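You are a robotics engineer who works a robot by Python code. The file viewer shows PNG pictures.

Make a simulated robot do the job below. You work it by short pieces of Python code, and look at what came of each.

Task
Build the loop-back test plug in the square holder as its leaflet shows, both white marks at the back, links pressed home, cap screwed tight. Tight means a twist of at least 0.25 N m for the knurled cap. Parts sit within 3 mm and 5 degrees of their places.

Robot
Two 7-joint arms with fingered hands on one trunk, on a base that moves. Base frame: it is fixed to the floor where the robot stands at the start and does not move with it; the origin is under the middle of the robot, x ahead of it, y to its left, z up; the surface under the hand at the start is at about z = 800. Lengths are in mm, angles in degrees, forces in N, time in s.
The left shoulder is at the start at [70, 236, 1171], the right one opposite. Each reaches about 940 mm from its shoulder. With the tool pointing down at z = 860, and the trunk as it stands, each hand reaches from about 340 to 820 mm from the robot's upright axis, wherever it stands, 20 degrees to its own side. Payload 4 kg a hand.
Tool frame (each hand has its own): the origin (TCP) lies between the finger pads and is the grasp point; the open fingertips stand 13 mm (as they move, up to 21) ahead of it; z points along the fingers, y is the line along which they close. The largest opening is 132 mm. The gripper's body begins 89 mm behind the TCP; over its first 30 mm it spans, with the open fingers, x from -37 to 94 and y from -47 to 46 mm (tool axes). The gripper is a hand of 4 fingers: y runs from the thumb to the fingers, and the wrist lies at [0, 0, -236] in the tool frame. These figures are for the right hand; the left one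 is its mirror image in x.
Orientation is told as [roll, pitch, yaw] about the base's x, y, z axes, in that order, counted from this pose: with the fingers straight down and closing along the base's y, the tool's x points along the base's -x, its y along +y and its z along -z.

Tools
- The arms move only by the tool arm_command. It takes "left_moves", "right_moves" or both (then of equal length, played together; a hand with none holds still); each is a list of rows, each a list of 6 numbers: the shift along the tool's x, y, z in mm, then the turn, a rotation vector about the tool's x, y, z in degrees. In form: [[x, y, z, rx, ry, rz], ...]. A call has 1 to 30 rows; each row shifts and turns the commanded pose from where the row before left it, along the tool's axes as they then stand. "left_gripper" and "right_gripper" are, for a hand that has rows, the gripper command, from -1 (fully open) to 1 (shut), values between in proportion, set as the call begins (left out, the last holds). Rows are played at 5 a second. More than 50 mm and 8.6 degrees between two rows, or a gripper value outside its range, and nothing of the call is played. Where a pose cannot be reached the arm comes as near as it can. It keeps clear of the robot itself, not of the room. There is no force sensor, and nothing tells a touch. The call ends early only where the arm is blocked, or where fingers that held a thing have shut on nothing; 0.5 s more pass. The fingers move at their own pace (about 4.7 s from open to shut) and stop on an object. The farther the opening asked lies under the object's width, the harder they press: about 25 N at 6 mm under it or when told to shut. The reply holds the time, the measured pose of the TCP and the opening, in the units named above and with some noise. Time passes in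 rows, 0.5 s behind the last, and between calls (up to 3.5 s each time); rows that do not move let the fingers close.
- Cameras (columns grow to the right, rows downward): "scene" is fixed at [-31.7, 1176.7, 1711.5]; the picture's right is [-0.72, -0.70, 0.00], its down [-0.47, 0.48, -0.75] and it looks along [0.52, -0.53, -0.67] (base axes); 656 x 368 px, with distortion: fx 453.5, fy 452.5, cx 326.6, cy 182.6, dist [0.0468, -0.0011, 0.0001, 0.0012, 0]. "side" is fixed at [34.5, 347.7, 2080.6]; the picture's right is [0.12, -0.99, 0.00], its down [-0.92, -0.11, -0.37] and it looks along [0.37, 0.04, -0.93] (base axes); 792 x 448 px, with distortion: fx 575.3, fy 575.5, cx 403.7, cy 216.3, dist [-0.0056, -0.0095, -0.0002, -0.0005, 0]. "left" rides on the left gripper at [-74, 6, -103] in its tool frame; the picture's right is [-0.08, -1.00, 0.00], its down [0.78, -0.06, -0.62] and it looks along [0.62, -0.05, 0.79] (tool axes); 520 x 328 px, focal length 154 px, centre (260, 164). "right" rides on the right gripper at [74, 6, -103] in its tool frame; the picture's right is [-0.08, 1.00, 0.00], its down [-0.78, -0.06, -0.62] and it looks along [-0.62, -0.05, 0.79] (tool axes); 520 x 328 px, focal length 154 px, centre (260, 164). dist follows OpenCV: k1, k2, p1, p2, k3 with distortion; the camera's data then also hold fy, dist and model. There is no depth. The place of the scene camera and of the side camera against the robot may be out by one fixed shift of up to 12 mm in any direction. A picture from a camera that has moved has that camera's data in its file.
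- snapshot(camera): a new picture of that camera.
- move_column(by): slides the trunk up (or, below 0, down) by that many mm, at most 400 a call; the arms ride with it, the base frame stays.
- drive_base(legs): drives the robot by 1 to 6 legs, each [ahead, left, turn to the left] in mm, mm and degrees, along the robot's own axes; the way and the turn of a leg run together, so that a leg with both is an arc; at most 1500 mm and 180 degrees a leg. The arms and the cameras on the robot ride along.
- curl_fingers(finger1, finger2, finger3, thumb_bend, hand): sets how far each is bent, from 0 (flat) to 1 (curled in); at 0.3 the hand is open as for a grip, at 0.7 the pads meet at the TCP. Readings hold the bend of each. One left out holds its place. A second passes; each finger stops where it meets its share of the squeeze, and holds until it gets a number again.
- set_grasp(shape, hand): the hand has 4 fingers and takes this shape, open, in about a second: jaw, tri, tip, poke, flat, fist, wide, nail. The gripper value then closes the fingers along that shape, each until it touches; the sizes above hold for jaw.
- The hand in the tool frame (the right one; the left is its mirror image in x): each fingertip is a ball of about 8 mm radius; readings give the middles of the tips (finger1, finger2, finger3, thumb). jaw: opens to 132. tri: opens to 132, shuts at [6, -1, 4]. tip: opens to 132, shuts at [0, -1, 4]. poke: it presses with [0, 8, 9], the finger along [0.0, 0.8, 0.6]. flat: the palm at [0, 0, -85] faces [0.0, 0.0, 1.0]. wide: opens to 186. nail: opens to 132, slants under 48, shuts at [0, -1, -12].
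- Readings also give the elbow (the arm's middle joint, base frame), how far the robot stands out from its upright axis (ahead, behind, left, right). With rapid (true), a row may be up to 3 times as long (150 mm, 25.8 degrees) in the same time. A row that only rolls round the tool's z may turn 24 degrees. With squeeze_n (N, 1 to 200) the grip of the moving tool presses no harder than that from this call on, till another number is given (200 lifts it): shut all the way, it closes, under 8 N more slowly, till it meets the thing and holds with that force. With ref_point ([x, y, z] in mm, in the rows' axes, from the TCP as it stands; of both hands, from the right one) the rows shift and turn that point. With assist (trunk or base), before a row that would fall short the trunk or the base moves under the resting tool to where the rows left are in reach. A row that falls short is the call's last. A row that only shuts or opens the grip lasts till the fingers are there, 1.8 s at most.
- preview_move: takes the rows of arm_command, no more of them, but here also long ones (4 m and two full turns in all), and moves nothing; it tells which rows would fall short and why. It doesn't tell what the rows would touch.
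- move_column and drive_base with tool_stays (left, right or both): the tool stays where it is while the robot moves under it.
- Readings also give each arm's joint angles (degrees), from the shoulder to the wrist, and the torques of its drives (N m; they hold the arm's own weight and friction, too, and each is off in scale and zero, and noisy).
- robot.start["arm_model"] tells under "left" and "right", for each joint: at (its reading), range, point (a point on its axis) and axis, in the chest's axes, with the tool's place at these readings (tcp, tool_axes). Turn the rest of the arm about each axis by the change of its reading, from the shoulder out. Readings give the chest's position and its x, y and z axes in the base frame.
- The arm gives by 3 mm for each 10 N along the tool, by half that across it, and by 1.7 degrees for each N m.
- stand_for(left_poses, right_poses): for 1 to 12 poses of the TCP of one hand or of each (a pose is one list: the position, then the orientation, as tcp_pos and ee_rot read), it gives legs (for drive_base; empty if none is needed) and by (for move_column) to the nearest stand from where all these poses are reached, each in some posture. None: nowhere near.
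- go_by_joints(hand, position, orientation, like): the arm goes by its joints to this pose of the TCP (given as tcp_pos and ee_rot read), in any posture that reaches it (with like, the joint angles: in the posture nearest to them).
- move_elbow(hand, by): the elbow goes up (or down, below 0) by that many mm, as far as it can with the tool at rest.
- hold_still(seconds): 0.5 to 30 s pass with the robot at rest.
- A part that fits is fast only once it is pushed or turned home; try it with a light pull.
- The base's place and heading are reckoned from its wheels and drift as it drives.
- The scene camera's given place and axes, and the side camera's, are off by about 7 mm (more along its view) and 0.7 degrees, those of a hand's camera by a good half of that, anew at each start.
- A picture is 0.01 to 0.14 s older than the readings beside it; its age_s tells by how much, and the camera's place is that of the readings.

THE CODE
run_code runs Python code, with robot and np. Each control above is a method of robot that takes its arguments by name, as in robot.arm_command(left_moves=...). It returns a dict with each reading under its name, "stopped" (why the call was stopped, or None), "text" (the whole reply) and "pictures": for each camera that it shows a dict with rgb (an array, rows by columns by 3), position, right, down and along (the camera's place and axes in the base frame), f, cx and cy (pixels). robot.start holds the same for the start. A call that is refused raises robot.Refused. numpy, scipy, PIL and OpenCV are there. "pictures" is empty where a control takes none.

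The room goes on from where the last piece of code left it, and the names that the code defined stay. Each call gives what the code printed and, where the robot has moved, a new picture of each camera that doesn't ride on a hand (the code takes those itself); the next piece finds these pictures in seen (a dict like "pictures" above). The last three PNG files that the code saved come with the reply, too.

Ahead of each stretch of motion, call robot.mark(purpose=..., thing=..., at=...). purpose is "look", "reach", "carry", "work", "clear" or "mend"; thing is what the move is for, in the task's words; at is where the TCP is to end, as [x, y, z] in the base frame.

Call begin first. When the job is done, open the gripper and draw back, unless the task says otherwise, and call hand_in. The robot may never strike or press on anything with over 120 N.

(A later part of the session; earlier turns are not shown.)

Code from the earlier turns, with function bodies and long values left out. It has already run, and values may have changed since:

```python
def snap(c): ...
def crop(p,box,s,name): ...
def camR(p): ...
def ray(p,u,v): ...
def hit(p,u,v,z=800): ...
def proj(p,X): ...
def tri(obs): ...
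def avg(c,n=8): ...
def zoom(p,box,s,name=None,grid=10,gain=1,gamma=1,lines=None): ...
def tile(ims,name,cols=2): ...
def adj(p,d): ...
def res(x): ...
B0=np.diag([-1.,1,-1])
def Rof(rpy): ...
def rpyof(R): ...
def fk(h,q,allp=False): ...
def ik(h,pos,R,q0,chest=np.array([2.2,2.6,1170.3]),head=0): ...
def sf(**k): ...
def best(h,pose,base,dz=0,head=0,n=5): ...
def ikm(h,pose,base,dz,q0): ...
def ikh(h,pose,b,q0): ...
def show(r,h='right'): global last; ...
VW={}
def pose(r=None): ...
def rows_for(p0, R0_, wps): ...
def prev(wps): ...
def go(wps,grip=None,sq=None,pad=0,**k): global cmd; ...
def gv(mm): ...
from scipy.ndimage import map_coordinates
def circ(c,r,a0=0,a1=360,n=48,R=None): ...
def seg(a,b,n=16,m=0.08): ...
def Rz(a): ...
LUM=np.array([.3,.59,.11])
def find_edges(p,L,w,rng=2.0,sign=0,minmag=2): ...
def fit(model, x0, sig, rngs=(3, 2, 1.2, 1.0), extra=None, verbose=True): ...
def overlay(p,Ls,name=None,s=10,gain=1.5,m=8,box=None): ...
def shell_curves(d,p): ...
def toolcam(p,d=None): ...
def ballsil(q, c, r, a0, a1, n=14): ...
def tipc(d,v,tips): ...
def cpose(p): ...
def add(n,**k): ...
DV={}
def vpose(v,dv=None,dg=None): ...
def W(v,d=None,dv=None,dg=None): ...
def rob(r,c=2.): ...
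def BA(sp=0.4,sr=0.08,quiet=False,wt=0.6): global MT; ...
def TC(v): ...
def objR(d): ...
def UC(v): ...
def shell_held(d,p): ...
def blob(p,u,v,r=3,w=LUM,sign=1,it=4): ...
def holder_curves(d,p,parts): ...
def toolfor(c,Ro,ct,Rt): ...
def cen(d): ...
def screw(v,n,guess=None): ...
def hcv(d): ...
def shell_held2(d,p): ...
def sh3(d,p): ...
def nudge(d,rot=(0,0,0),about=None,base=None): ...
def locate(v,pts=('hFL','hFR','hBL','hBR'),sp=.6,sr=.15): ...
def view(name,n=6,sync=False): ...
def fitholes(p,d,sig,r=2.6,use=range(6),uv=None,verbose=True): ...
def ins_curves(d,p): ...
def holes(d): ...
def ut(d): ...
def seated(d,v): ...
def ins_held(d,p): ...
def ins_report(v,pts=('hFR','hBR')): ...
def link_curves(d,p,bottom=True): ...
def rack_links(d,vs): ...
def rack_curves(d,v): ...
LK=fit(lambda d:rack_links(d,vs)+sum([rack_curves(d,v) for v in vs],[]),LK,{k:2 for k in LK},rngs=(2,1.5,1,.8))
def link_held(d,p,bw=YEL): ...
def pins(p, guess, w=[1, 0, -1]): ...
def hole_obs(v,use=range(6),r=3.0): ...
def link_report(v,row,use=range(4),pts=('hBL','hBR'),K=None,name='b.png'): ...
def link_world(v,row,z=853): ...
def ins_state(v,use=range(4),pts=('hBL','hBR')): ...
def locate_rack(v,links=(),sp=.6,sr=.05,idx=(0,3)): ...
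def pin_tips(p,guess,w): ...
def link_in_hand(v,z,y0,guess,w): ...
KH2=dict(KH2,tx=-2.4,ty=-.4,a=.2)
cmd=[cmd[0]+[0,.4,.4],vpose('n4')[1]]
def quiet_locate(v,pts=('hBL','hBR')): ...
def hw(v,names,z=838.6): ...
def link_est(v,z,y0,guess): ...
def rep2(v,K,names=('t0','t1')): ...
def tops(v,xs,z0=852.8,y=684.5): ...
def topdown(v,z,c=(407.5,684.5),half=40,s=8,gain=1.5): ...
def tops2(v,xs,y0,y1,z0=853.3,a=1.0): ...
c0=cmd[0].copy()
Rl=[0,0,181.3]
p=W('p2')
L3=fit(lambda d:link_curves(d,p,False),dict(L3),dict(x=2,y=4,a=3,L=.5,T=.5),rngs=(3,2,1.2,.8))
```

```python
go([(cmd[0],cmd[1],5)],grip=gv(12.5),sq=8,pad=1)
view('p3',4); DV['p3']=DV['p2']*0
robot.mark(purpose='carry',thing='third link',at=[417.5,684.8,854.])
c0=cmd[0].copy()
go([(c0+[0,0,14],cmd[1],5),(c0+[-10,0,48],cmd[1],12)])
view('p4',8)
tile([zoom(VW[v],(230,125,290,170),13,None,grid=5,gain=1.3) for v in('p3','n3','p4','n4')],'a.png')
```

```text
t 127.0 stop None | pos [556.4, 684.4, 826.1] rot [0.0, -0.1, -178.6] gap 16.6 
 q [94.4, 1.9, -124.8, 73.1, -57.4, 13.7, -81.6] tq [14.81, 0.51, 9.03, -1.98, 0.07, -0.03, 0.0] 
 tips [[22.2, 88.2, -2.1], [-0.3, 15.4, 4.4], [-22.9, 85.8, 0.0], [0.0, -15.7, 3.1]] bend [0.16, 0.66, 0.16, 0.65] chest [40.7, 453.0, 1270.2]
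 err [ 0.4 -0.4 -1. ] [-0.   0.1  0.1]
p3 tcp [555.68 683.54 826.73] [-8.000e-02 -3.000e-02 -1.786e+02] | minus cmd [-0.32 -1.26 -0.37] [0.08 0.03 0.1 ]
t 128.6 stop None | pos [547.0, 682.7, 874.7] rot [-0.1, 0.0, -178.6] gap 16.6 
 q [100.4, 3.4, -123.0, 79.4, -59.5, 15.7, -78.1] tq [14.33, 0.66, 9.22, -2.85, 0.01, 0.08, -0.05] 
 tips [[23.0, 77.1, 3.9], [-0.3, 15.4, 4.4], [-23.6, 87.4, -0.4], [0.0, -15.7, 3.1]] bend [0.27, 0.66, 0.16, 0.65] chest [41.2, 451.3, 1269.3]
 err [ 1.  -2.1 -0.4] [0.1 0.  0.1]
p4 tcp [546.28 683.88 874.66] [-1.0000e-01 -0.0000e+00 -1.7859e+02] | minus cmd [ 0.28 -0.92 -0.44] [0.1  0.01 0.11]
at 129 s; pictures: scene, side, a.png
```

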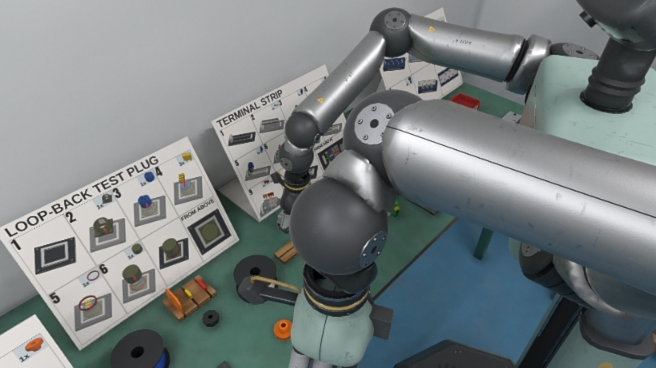

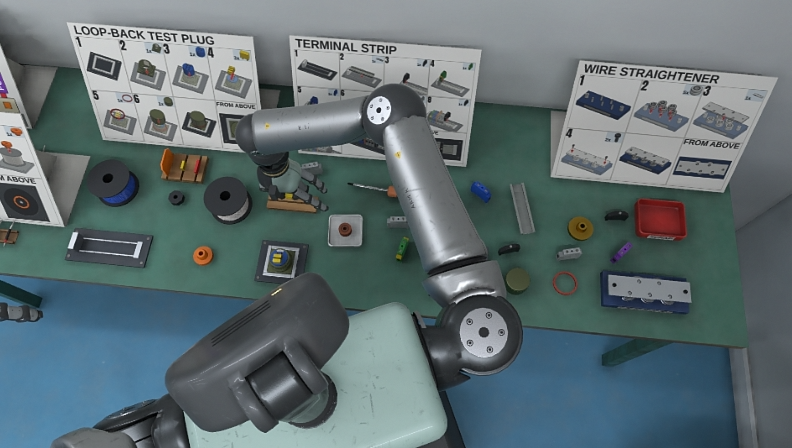

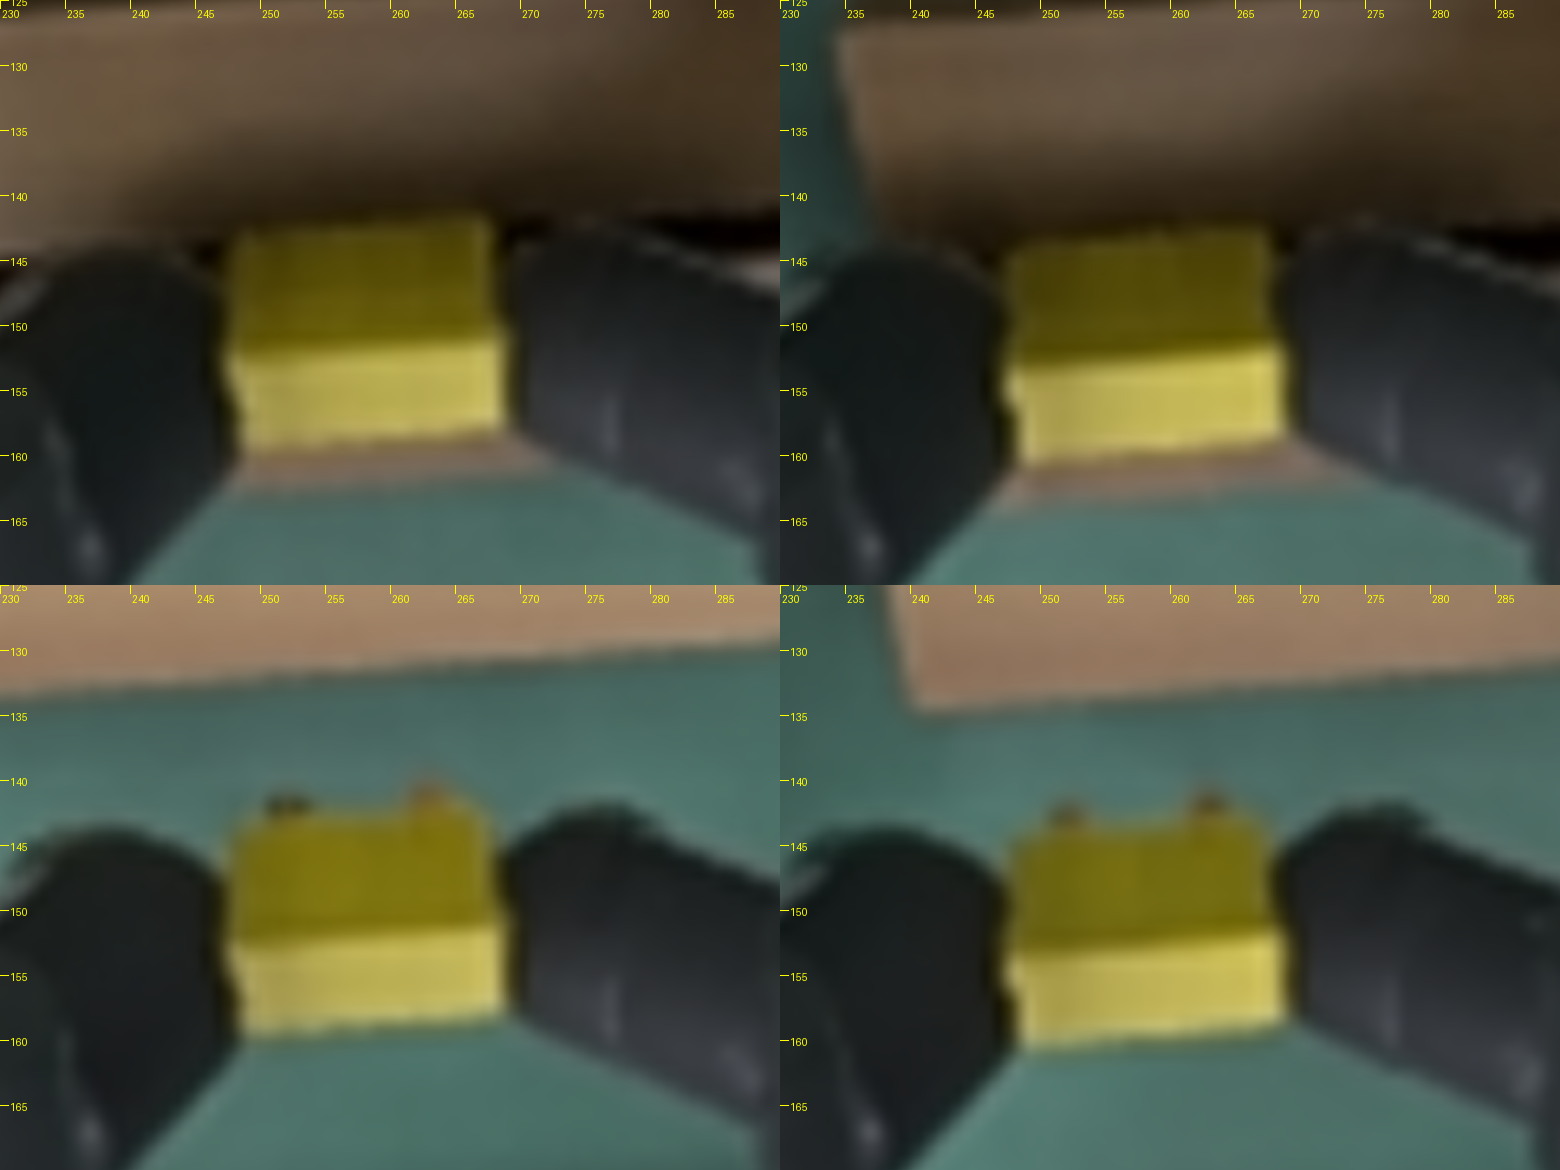

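```python
del DV['p3']; locate_rack('p3')
print('n4'); link_est('n4',-0.2,0.4,[(251.9,141.4),(263,140.6)])
print('p4'); link_est('p4',-0.5,0.2,[(252.1,140.8),(263,139.9)])
for v,z in(('n4',-.2),('p4',-.5)):
    u=UC(v); K=fit(lambda d:link_held(d,u)[:4],dict(KH2,z=z),dict(x=2,y=2,a=5,L=.5,T=.5),rngs=(2,1.2,.8))
for v in('o1','o2','o3','o4'):
    u=UC(v); K=fit(lambda d:link_held(d,u)[:4],dict(KH2),dict(x=2,y=2,a=5,L=.5,T=.5),rngs=(2,1.2,.8))
print(B0)
```

```text
a=0.86±0.09 b=0.09±0.08 c=-0.02±0.14 d=-0.01±0.05 e=-0.00±0.05 f=-0.02±0.05
  curves: [(20, 0.1), (5, 0.02), (6, 0.01)]
p3 tool [556.54 683.64 826.71] [-8.0000e-02 -3.0000e-02 -1.7862e+02] minus cmd [ 10.54  -1.16 -48.39]
n4
T=6.92±0.10 L=17.13±0.14 x=0.54±0.05 y=0.41±0.07 a=-0.20±0.71 ty=-0.17±0.46
  curves: [(14, 0.02), (14, 0.1), (6, 0.01), (6, 0.18), (8, 0.06)]
 by body [  0.61  -0.54 -22.98]
 by pins [[252.27, 142.9], [262.92, 141.75]] [  0.67  -0.37 -23.  ]
 by pins [[252.32, 141.65], [262.73, 140.75]] [ -0.55  -0.32 -23.  ]
 by pins [[251.89, 141.8], [262.98, 141.25]] [ -0.21  -0.43 -23.  ]
p4
T=6.86±0.10 L=16.97±0.13 x=-0.10±0.06 y=0.55±0.07 a=-0.41±0.72 ty=0.63±0.50
  curves: [(14, 0.05), (14, 0.15), (6, 0.05), (6, 0.12), (8, 0.11)]
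 by body [ -0.35  -0.41 -23.28]
 by pins [[252.24, 142.2], [263.18, 140.85]] [-1.00e-02 -2.10e-01 -2.33e+01]
 by pins [[252.1, 141.4], [262.95, 139.95]] [ -0.94  -0.3  -23.3 ]
 by pins [[252.04, 141.2], [262.59, 140.4]] [ -0.82  -0.5  -23.3 ]
T=6.89±0.10 L=17.14±0.13 x=0.54±0.05 y=0.42±0.07 a=-0.16±0.73
  curves: [(14, 0.0), (14, 0.1), (6, 0.0), (6, 0.15)]
T=6.78±0.11 L=16.96±0.13 x=-0.10±0.06 y=0.55±0.07 a=-0.28±0.75
  curves: [(14, 0.08), (14, 0.15), (6, 0.05), (6, 0.07)]
T=6.98±0.11 L=17.13±0.13 x=0.59±0.06 y=0.42±0.07 a=0.22±0.74
  curves: [(14, 0.08), (14, 0.15), (6, 0.04), (6, 0.15)]
T=6.50±0.12 L=17.15±0.14 x=0.35±0.06 y=0.41±0.07 a=-0.53±0.79
  curves: [(14, 0.08), (14, 0.23), (6, 0.02), (6, 0.19)]
T=7.84±0.12 L=17.10±0.13 x=0.73±0.06 y=0.43±0.07 a=0.55±0.80
  curves: [(14, 0.2), (14, 0.15), (6, 0.1), (6, 0.1)]
T=7.37±0.11 L=17.18±0.13 x=0.87±0.05 y=1.14±0.07 a=1.08±0.73
  curves: [(14, 0.09), (14, 0.1), (6, 0.05), (6, 0.17)]
[[-1.  0.  0.]
 [ 0.  1.  0.]
 [ 0.  0. -1.]]
at 129 s; pictures: none, as the robot has not moved
```

```python
KH3=dict(KH2,x=-.1,y=.55,z=-.5,a=-.2,ty=.2)
pt=np.array([-.2,-.25,-23.3]); row=hw('c4',['t0','t1']).mean(0); ref=row.copy()
Ri=Rof([2.4,0.1,181.0])
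tt=row-Ri@B0@pt; print(tt)
go([((480,684.5,884),[1.2,0,181.2],34),(tt+[12,.5,19],Ri,26),(tt+[.6,.8,8],Ri,7)],pad=1)
view('q1',6); rep2('q1',KH3); print(hw('q1',['t0','t1']))
```

```text
[417.12127653 685.30173971 861.88964632]
t 130.4 stop None | pos [418.3, 684.1, 869.5] rot [2.5, -0.1, -178.6] gap 16.6 
 q [99.1, -1.6, -116.9, 94.2, -64.3, 8.4, -60.2] tq [13.08, 1.13, 10.52, -0.8, 0.01, -0.09, -0.01] 
 tips [[23.0, 77.1, 3.9], [-0.3, 15.4, 4.4], [-23.6, 87.4, -0.4], [0.0, -15.7, 3.1]] bend [0.27, 0.66, 0.16, 0.65] chest [40.7, 451.7, 1269.3]
 err [ 0.6 -2.  -0.4] [-0.1  0.2  0.4]
q1 tcp [418.64 683.82 869.78] [ 2.5200e+00 -1.4000e-01 -1.7861e+02] | minus cmd [ 0.92 -2.28 -0.11] [-0.13  0.23  0.39]
q1 tool [418.8  684.53 869.58] [ 2.5200e+00 -1.4000e-01 -1.7861e+02] minus cmd [ 1.08 -1.57 -0.31] dv [ 0.16  0.71 -0.2   0.01 -0.    0.  ]
ref shift [-0.02 -0.17  0.  ] pins-row [ 1.61 -0.66  7.69]
T=7.03±0.11 L=16.95±0.13 x=0.14±0.05 y=0.55±0.06 a=0.62±0.77
  curves: [(14, 0.05), (14, 0.1), (6, 0.07), (6, 0.09)]
[[417.36338714 689.34509548 838.6       ]
 [417.34905835 679.48456773 838.6       ]]
at 130 s; pictures: scene, side, b.png
```

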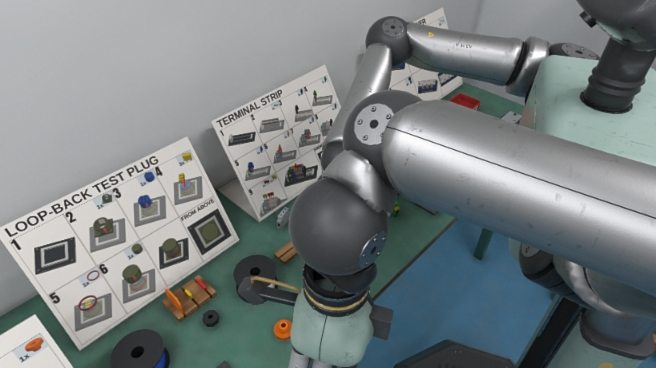

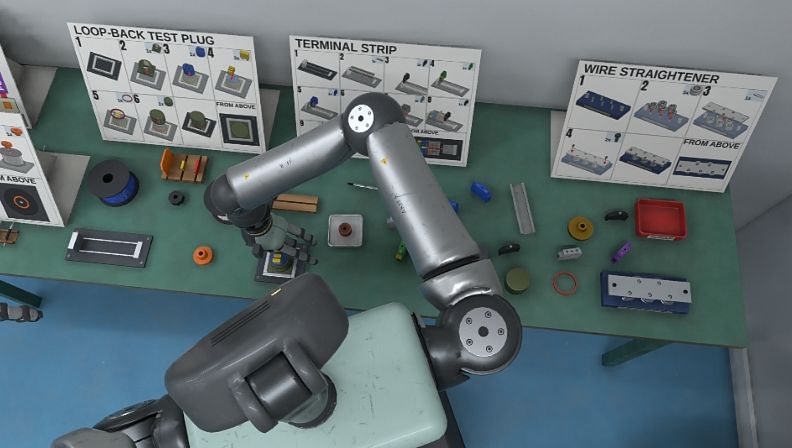

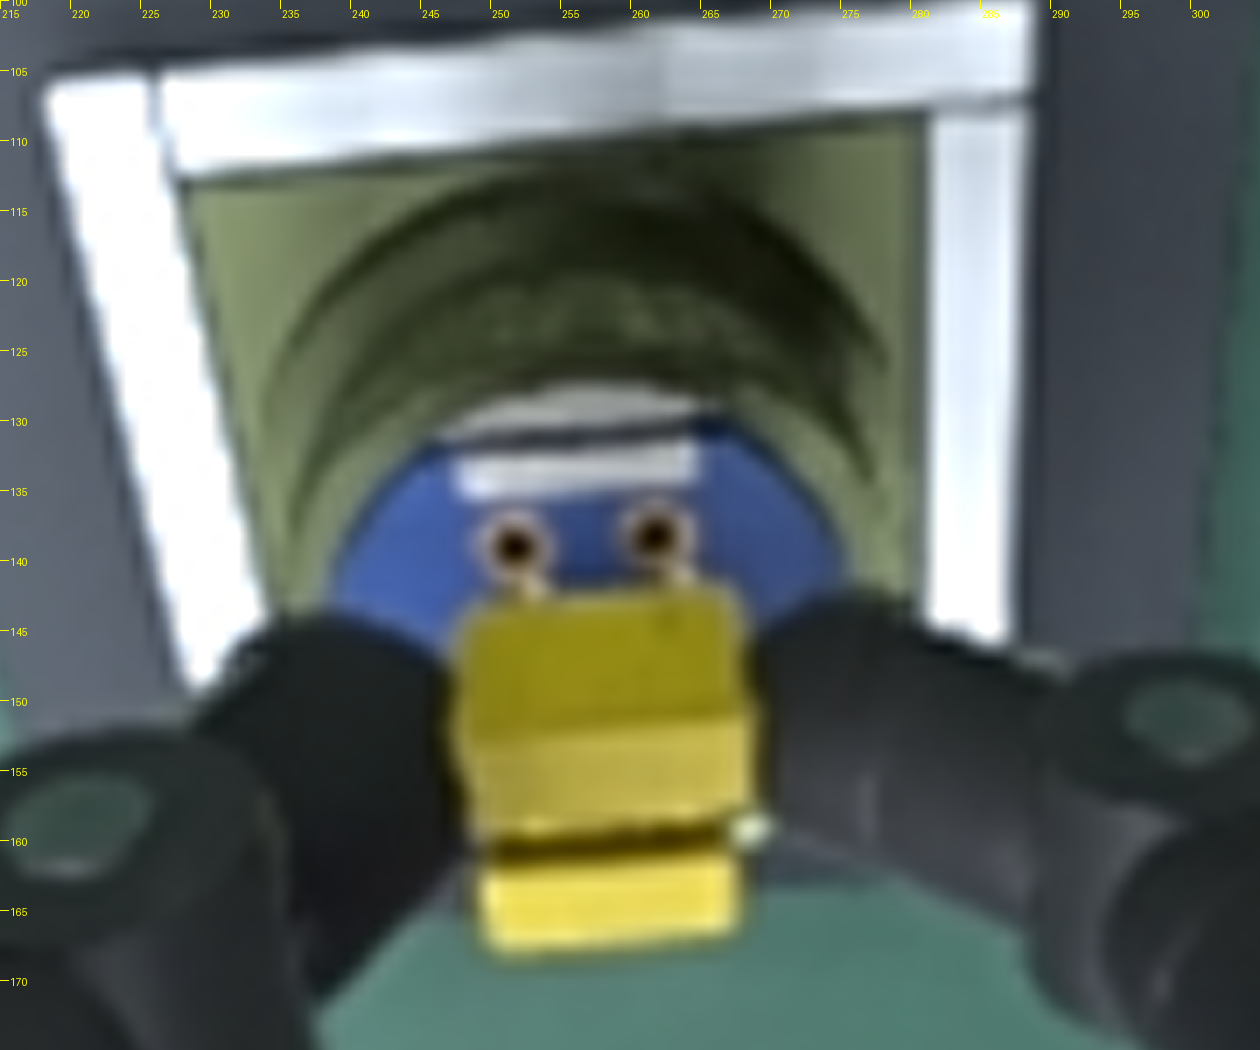

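```python
go([(*nudge([-1.1,0.45,-6.0],rot=(0,0,-0.9)),2.1)])
view('q2',6); rep2('q2',KH3,names=()); 
```

```text
t 131.3 stop None | pos [417.0, 686.1, 862.8] rot [2.2, -0.1, -179.7] gap 16.6 
 q [98.3, -2.0, -117.1, 93.9, -64.1, 7.5, -59.1] tq [12.22, 1.38, 10.15, -0.93, 0.08, -0.06, -0.03] 
 tips [[23.0, 77.1, 3.9], [-0.3, 15.4, 4.4], [-23.6, 87.4, -0.4], [0.0, -15.7, 3.1]] bend [0.27, 0.66, 0.16, 0.65] chest [40.9, 451.6, 1269.3]
 err [ 0.4 -0.5 -1.1] [0.2 0.2 0.2]
q2 tcp [416.63 686.53 863.06] [   2.26   -0.   -179.7 ] | minus cmd [ 0.01 -0.03 -0.83] [0.14 0.1  0.2 ]
q2 tool [416.97 685.56 863.11] [   2.26    0.   -179.69] minus cmd [ 0.35 -0.99 -0.78] dv [ 0.34 -0.97  0.05 -0.   -0.    0.01]
ref shift [0. 0. 0.] pins-row [-0.2   0.31  1.22]
T=6.88±0.12 L=17.00±0.14 x=-0.23±0.06 y=0.56±0.07 a=-2.85±0.92
  curves: [(14, 0.1), (14, 0.2), (6, 0.0), (6, 0.2)]
at 131 s; pictures: scene, side, b.png
```

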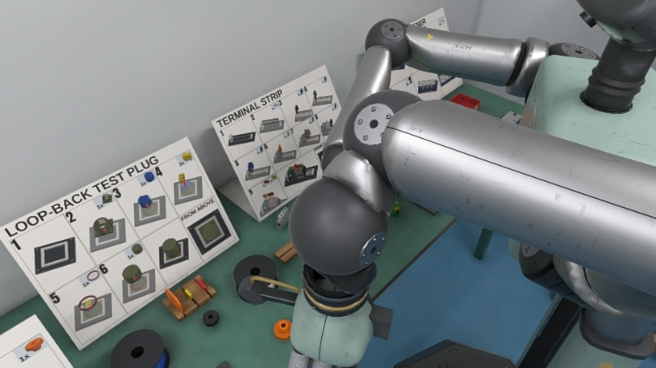

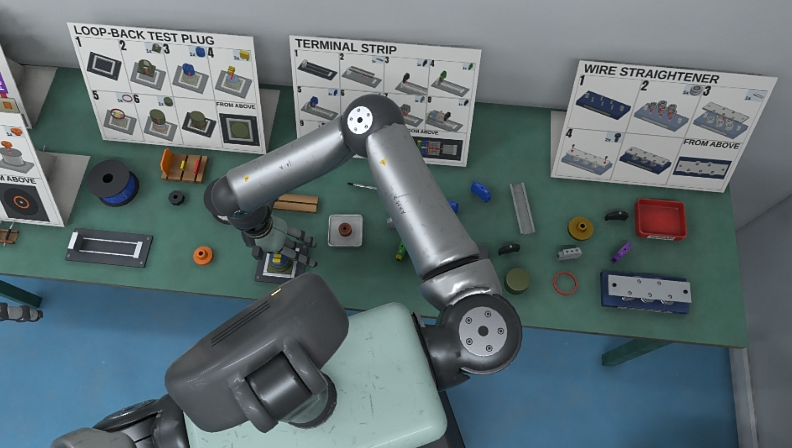

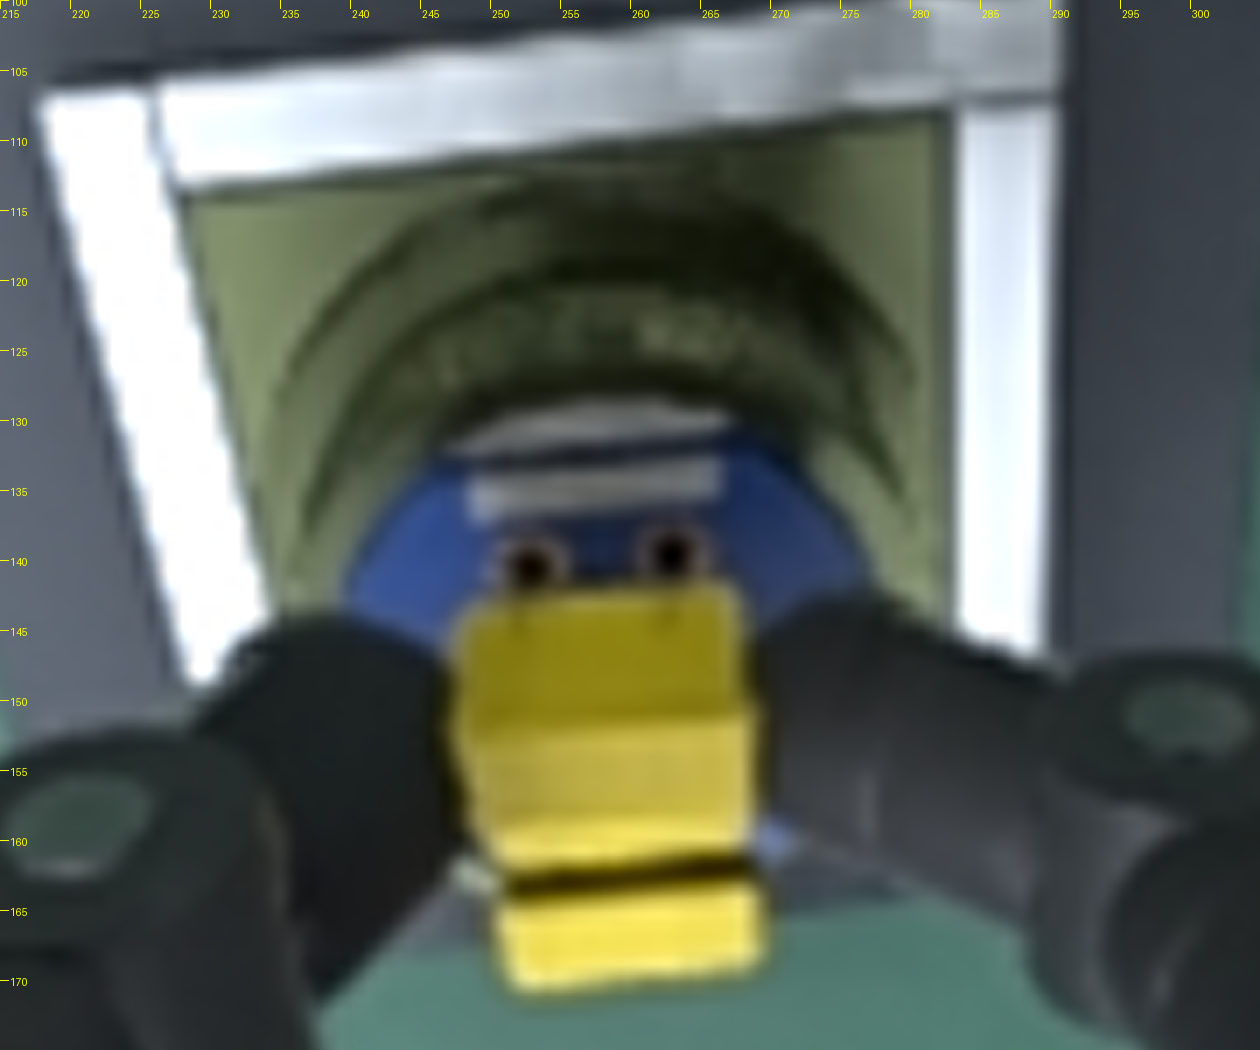

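```python
go([(*nudge([0.1,-0.05,-5]),1.7)])
view('q3',6); rep2('q3',KH3,names=()); 
```

```text
t 132.3 stop None | pos [418.0, 685.3, 857.8] rot [2.2, 0.0, -179.6] gap 16.6 
 q [97.8, -2.1, -117.5, 93.5, -63.8, 7.2, -59.4] tq [12.6, 0.94, 10.21, -1.94, -0.01, 0.01, -0.08] 
 tips [[23.0, 77.1, 3.9], [-0.3, 15.4, 4.4], [-23.6, 87.4, -0.4], [0.0, -15.7, 3.1]] bend [0.27, 0.66, 0.16, 0.65] chest [40.8, 451.5, 1269.3]
 err [ 1.3 -1.2 -1.1] [0.2 0.1 0.3]
q3 tcp [417.07 686.18 857.66] [ 2.2700e+00  1.0000e-02 -1.7959e+02] | minus cmd [ 0.35 -0.32 -1.23] [0.13 0.09 0.31]
q3 tool [417.6  685.25 858.07] [ 2.2700e+00  2.0000e-02 -1.7958e+02] minus cmd [ 0.88 -1.25 -0.82] dv [ 0.53 -0.93  0.41 -0.   -0.    0.01]
ref shift [0. 0. 0.] pins-row [ 0.44 -0.   -3.82]
T=8.10±0.11 L=16.99±0.13 x=0.37±0.05 y=0.56±0.06 a=-0.62±0.73
  curves: [(14, 0.08), (14, 0.1), (6, 0.01), (6, 0.1)]
at 132 s; pictures: scene, side, b.png
```

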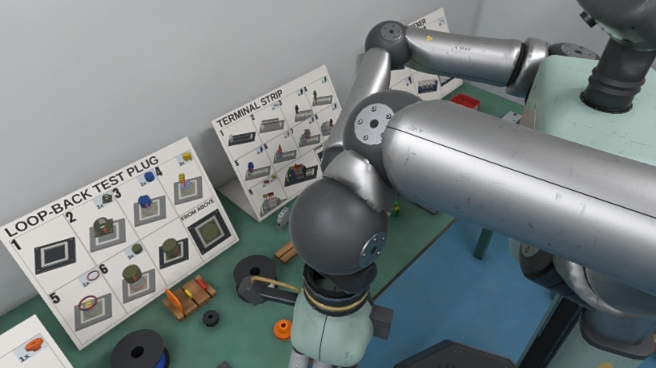

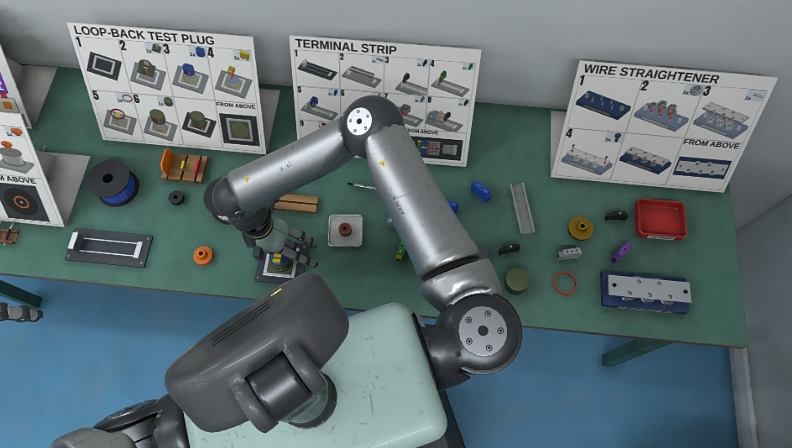

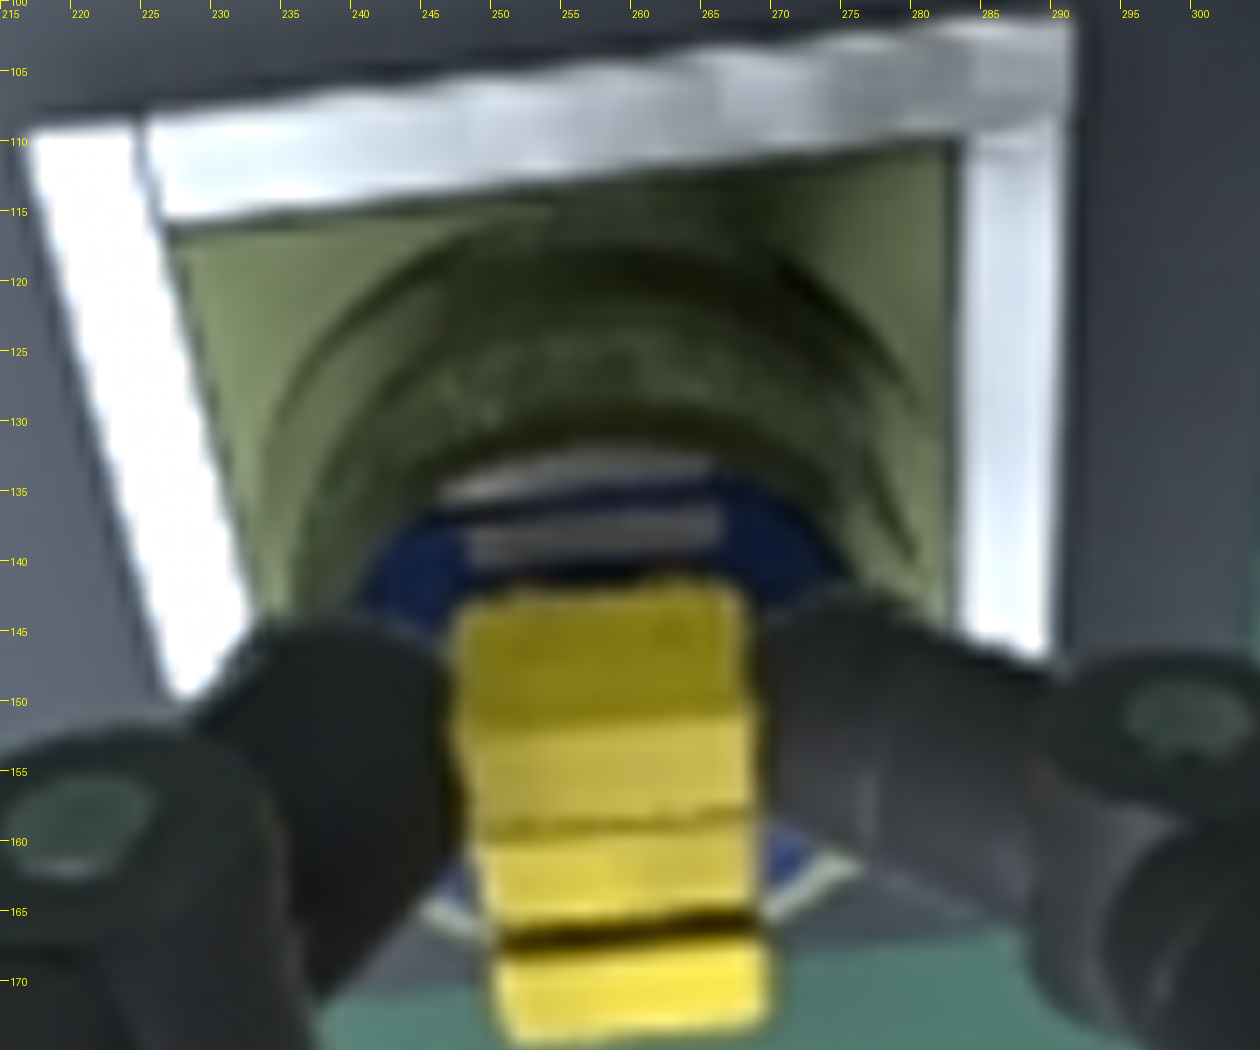

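```python
robot.mark(purpose='work',thing='third link',at=[417.3,685.3,853.8])
go([(*nudge([-.2,0,-7.6]),1.6)])
view('q4',6); rep2('q4',KH3,names=()); 
```

```text
t 133.7 stop None | pos [416.7, 685.2, 853.0] rot [2.0, 0.1, -179.7] gap 16.8 
 q [97.2, -2.2, -117.8, 93.2, -63.4, 6.6, -59.5] tq [11.45, 1.08, 7.6, 0.21, -0.07, 0.07, -0.02] 
 tips [[23.0, 77.1, 3.9], [-0.3, 15.4, 4.4], [-23.6, 87.4, -0.4], [0.0, -15.7, 3.1]] bend [0.27, 0.66, 0.16, 0.65] chest [40.1, 450.8, 1268.5]
 err [ 0.2 -1.3  1.7] [0.4 0.  0.2]
q4 tcp [416.8  685.51 853.1 ] [ 2.0800e+00  1.1000e-01 -1.7966e+02] | minus cmd [ 0.28 -0.99  1.81] [ 0.32 -0.01  0.24]
q4 tool [416.77 685.56 853.44] [ 2.0800e+00  1.1000e-01 -1.7966e+02] minus cmd [ 0.25 -0.94  2.15] dv [-0.04  0.05  0.34  0.   -0.   -0.  ]
ref shift [0. 0. 0.] pins-row [-0.36  0.39 -8.45]
T=7.01±0.11 L=16.98±0.13 x=0.39±0.06 y=0.91±0.07 a=0.79±0.77
  curves: [(14, 0.11), (14, 0.05), (6, 0.1), (6, 0.11)]
at 134 s; pictures: scene, side, b.png
```

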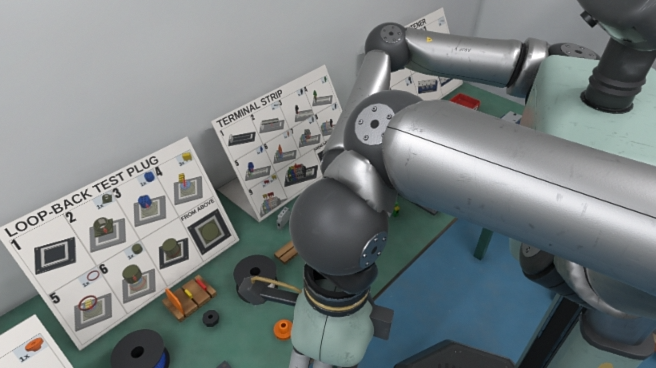

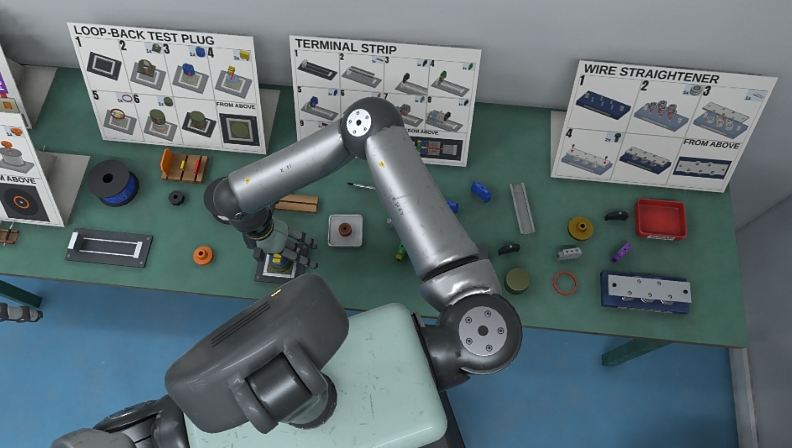

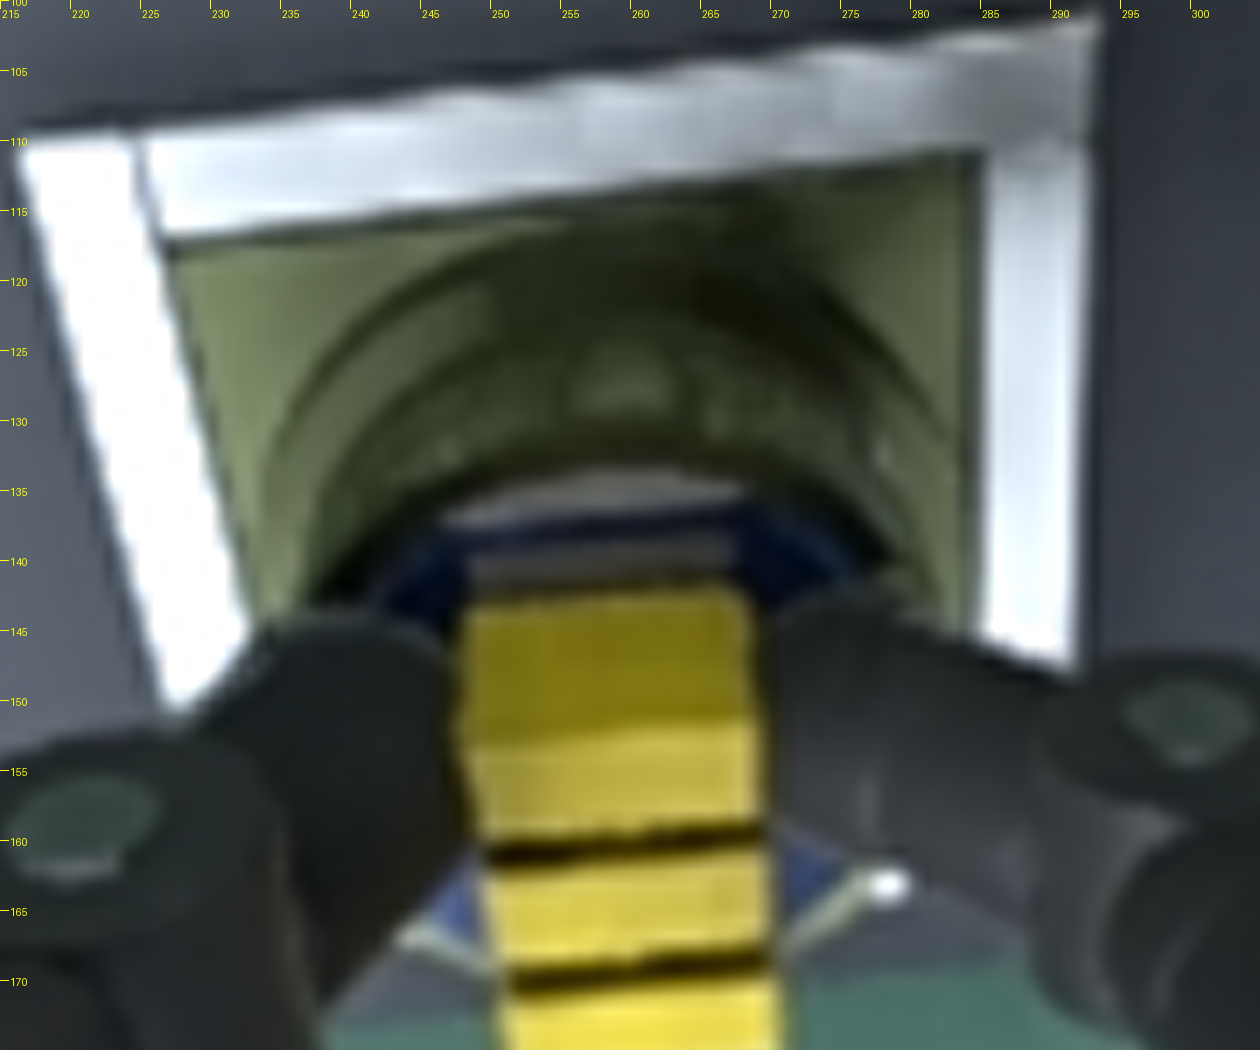

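```python
def prof(v,z=853.3):
    p=W(v); xs=np.arange(388,428,.1); X=np.array([[x,y,z] for x in xs for y in np.arange(679,690,1.)]); uv=proj(p,X)
    I=map_coordinates(p['f32']@LUM,[uv[:,1],uv[:,0]],order=3).reshape(len(xs),-1).mean(1); g=np.gradient(I)
    from scipy.signal import find_peaks
    pk=find_peaks(np.abs(g),height=np.abs(g).max()*.2)[0]; print(v,[(round(xs[i],1),int(np.sign(g[i]))) for i in pk])
for v in('o4','o10','o14','c1','c2','c4','q1','q3','q4'): prof(v)
```

```text
o4 [(np.float64(393.0), 1), (np.float64(400.3), -1), (np.float64(402.9), 1), (np.float64(410.3), -1), (np.float64(419.3), -1), (np.float64(426.5), 1)]
o10 [(np.float64(393.3), 1), (np.float64(400.6), -1), (np.float64(403.2), 1), (np.float64(410.6), -1), (np.float64(419.6), -1), (np.float64(426.8), 1)]
o14 [(np.float64(393.0), 1), (np.float64(400.2), -1), (np.float64(402.8), 1), (np.float64(410.1), -1), (np.float64(419.1), -1), (np.float64(426.4), 1)]
c1 [(np.float64(392.4), 1), (np.float64(399.9), -1), (np.float64(402.8), 1), (np.float64(410.0), -1), (np.float64(417.9), -1), (np.float64(421.8), 1), (np.float64(425.0), 1), (np.float64(427.6), 1)]
c2 [(np.float64(392.2), 1), (np.float64(399.5), -1), (np.float64(402.6), 1), (np.float64(409.7), -1), (np.float64(418.9), -1), (np.float64(425.9), 1)]
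c4 [(np.float64(392.8), 1), (np.float64(400.1), -1), (np.float64(403.3), 1), (np.float64(410.4), -1), (np.float64(419.3), -1), (np.float64(426.4), 1), (np.float64(427.6), -1)]
q1 [(np.float64(392.8), 1), (np.float64(400.2), -1), (np.float64(403.1), 1), (np.float64(411.4), -1), (np.float64(422.1), -1), (np.float64(424.9), -1), (np.float64(426.8), 1)]
q3 [(np.float64(393.1), 1), (np.float64(400.6), -1), (np.float64(403.5), 1), (np.float64(410.0), -1), (np.float64(411.6), 1), (np.float64(418.4), -1)]
q4 [(np.float64(392.9), 1), (np.float64(400.4), -1), (np.float64(403.2), 1), (np.float64(410.6), -1), (np.float64(413.1), 1), (np.float64(420.2), -1)]
at 134 s; pictures: none, as the robot has not moved
```

```python
go([(*nudge([0.1,-0.1,-2.2]),1.1)],sq=13,pad=1)
view('q5',6); rep2('q5',KH3,names=()); prof('q5')
```

```text
t 134.6 stop None | pos [416.7, 685.7, 852.9] rot [2.0, 0.1, -179.7] gap 16.6 
 q [97.2, -2.2, -117.8, 93.1, -63.3, 6.5, -59.6] tq [10.76, 1.69, 6.95, -0.14, 0.05, -0.01, -0.07] 
 tips [[23.4, 78.3, 4.3], [-0.3, 15.4, 4.4], [-23.6, 87.4, -0.4], [-0.1, -14.7, 3.2]] bend [0.26, 0.66, 0.16, 0.65] chest [39.8, 450.4, 1268.4]
 err [ 0.1 -0.7  3.8] [0.4 0.  0.2]
q5 tcp [416.83 686.01 853.02] [ 2.0200e+00  1.0000e-01 -1.7965e+02] | minus cmd [ 0.21 -0.39  3.93] [0.38 0.   0.25]
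q5 tool [416.84 686.3  853.23] [ 2.0200e+00  1.0000e-01 -1.7965e+02] minus cmd [ 0.22 -0.1   4.14] dv [ 0.01  0.29  0.21  0.   -0.    0.01]
ref shift [0. 0. 0.] pins-row [-0.29  1.15 -8.67]
T=7.05±0.10 L=16.92±0.12 x=0.55±0.05 y=1.24±0.06 a=0.08±0.72
  curves: [(14, 0.1), (14, 0.05), (6, 0.02), (6, 0.06)]
q5 [(np.float64(393.0), 1), (np.float64(400.5), -1), (np.float64(403.4), 1), (np.float64(410.7), -1), (np.float64(413.2), 1), (np.float64(420.2), -1)]
at 135 s; pictures: scene, side, b.png
```

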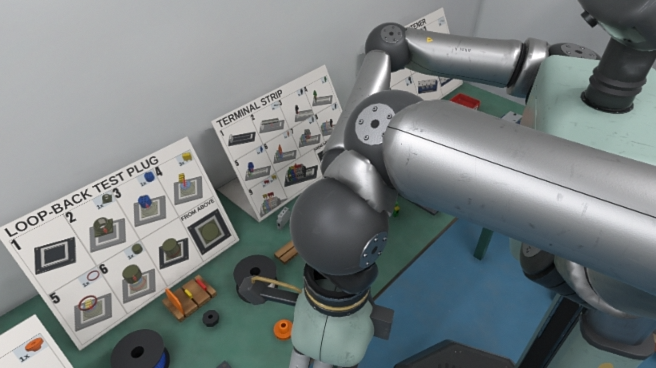

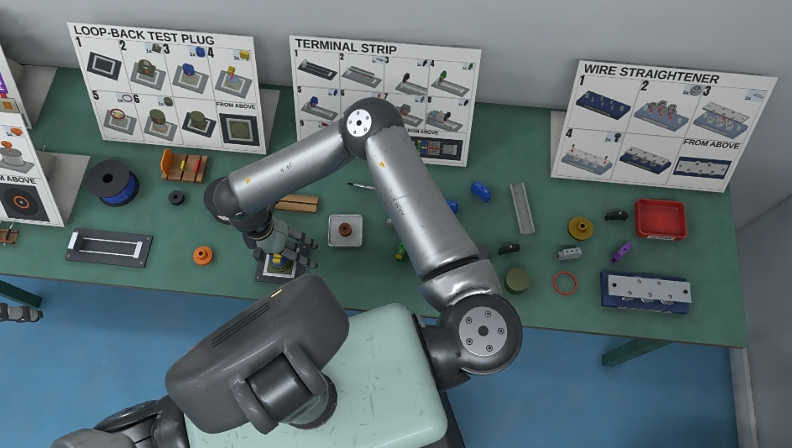

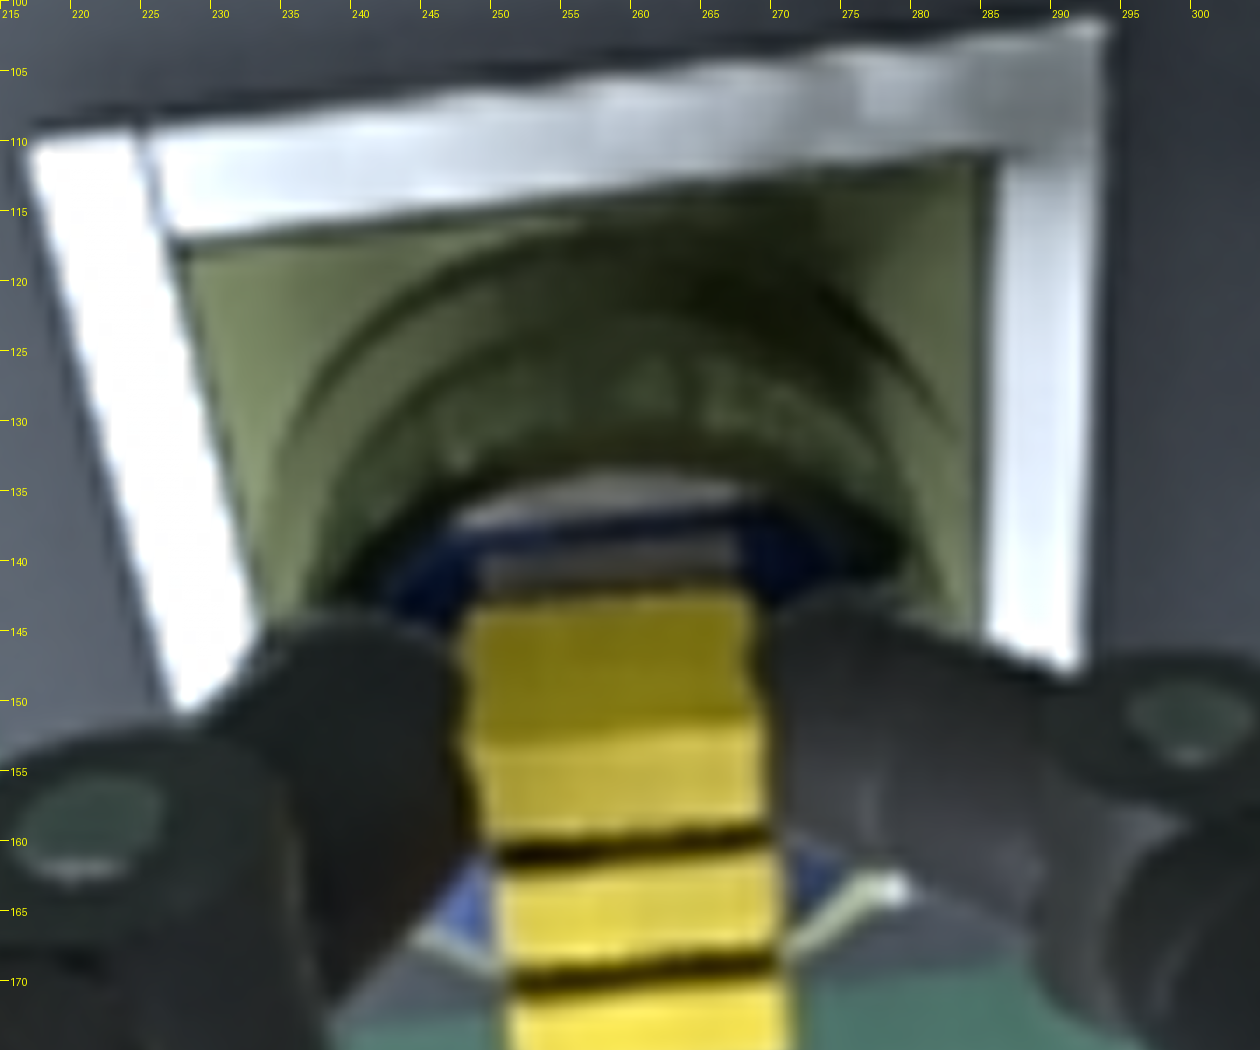

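```python
robot.mark(purpose='work',thing='third link',at=[417.2,685.3,857.])
go([(*nudge([0.1,0,8.6]),1.8)],sq=8)
view('q6',6); rep2('q6',KH3,names=()); prof('q6')
```

```text
t 136.0 stop None | pos [418.4, 685.7, 857.3] rot [2.2, 0.0, -179.7] gap 15.2 
 q [97.6, -2.1, -117.4, 93.5, -63.8, 7.0, -59.4] tq [12.64, 0.76, 10.57, -1.44, -0.07, 0.08, -0.12] 
 tips [[23.4, 78.3, 4.3], [0.2, 15.2, 5.2], [-23.6, 87.4, -0.4], [0.3, -16.0, 2.6]] bend [0.26, 0.66, 0.16, 0.66] chest [40.5, 450.9, 1268.3]
 err [ 1.7 -0.7 -0.4] [0.2 0.1 0.2]
q6 tcp [417.57 685.1  857.72] [ 2.2600e+00  4.0000e-02 -1.7964e+02] | minus cmd [ 0.85 -1.3   0.03] [0.14 0.06 0.26]
q6 tool [417.42 684.88 857.34] [ 2.2600e+00  4.0000e-02 -1.7964e+02] minus cmd [ 0.7  -1.52 -0.35] dv [-0.15 -0.23 -0.38 -0.    0.    0.  ]
ref shift [0. 0. 0.] pins-row [ 0.27 -0.37 -4.55]
T=8.34±0.10 L=16.98±0.13 x=0.47±0.05 y=0.52±0.07 a=-0.33±0.72
  curves: [(14, 0.08), (14, 0.05), (6, 0.09), (6, 0.1)]
q6 [(np.float64(392.9), 1), (np.float64(400.4), -1), (np.float64(403.3), 1), (np.float64(410.2), -1), (np.float64(411.9), 1), (np.float64(418.7), -1)]
at 136 s; pictures: scene, side, b.png
```

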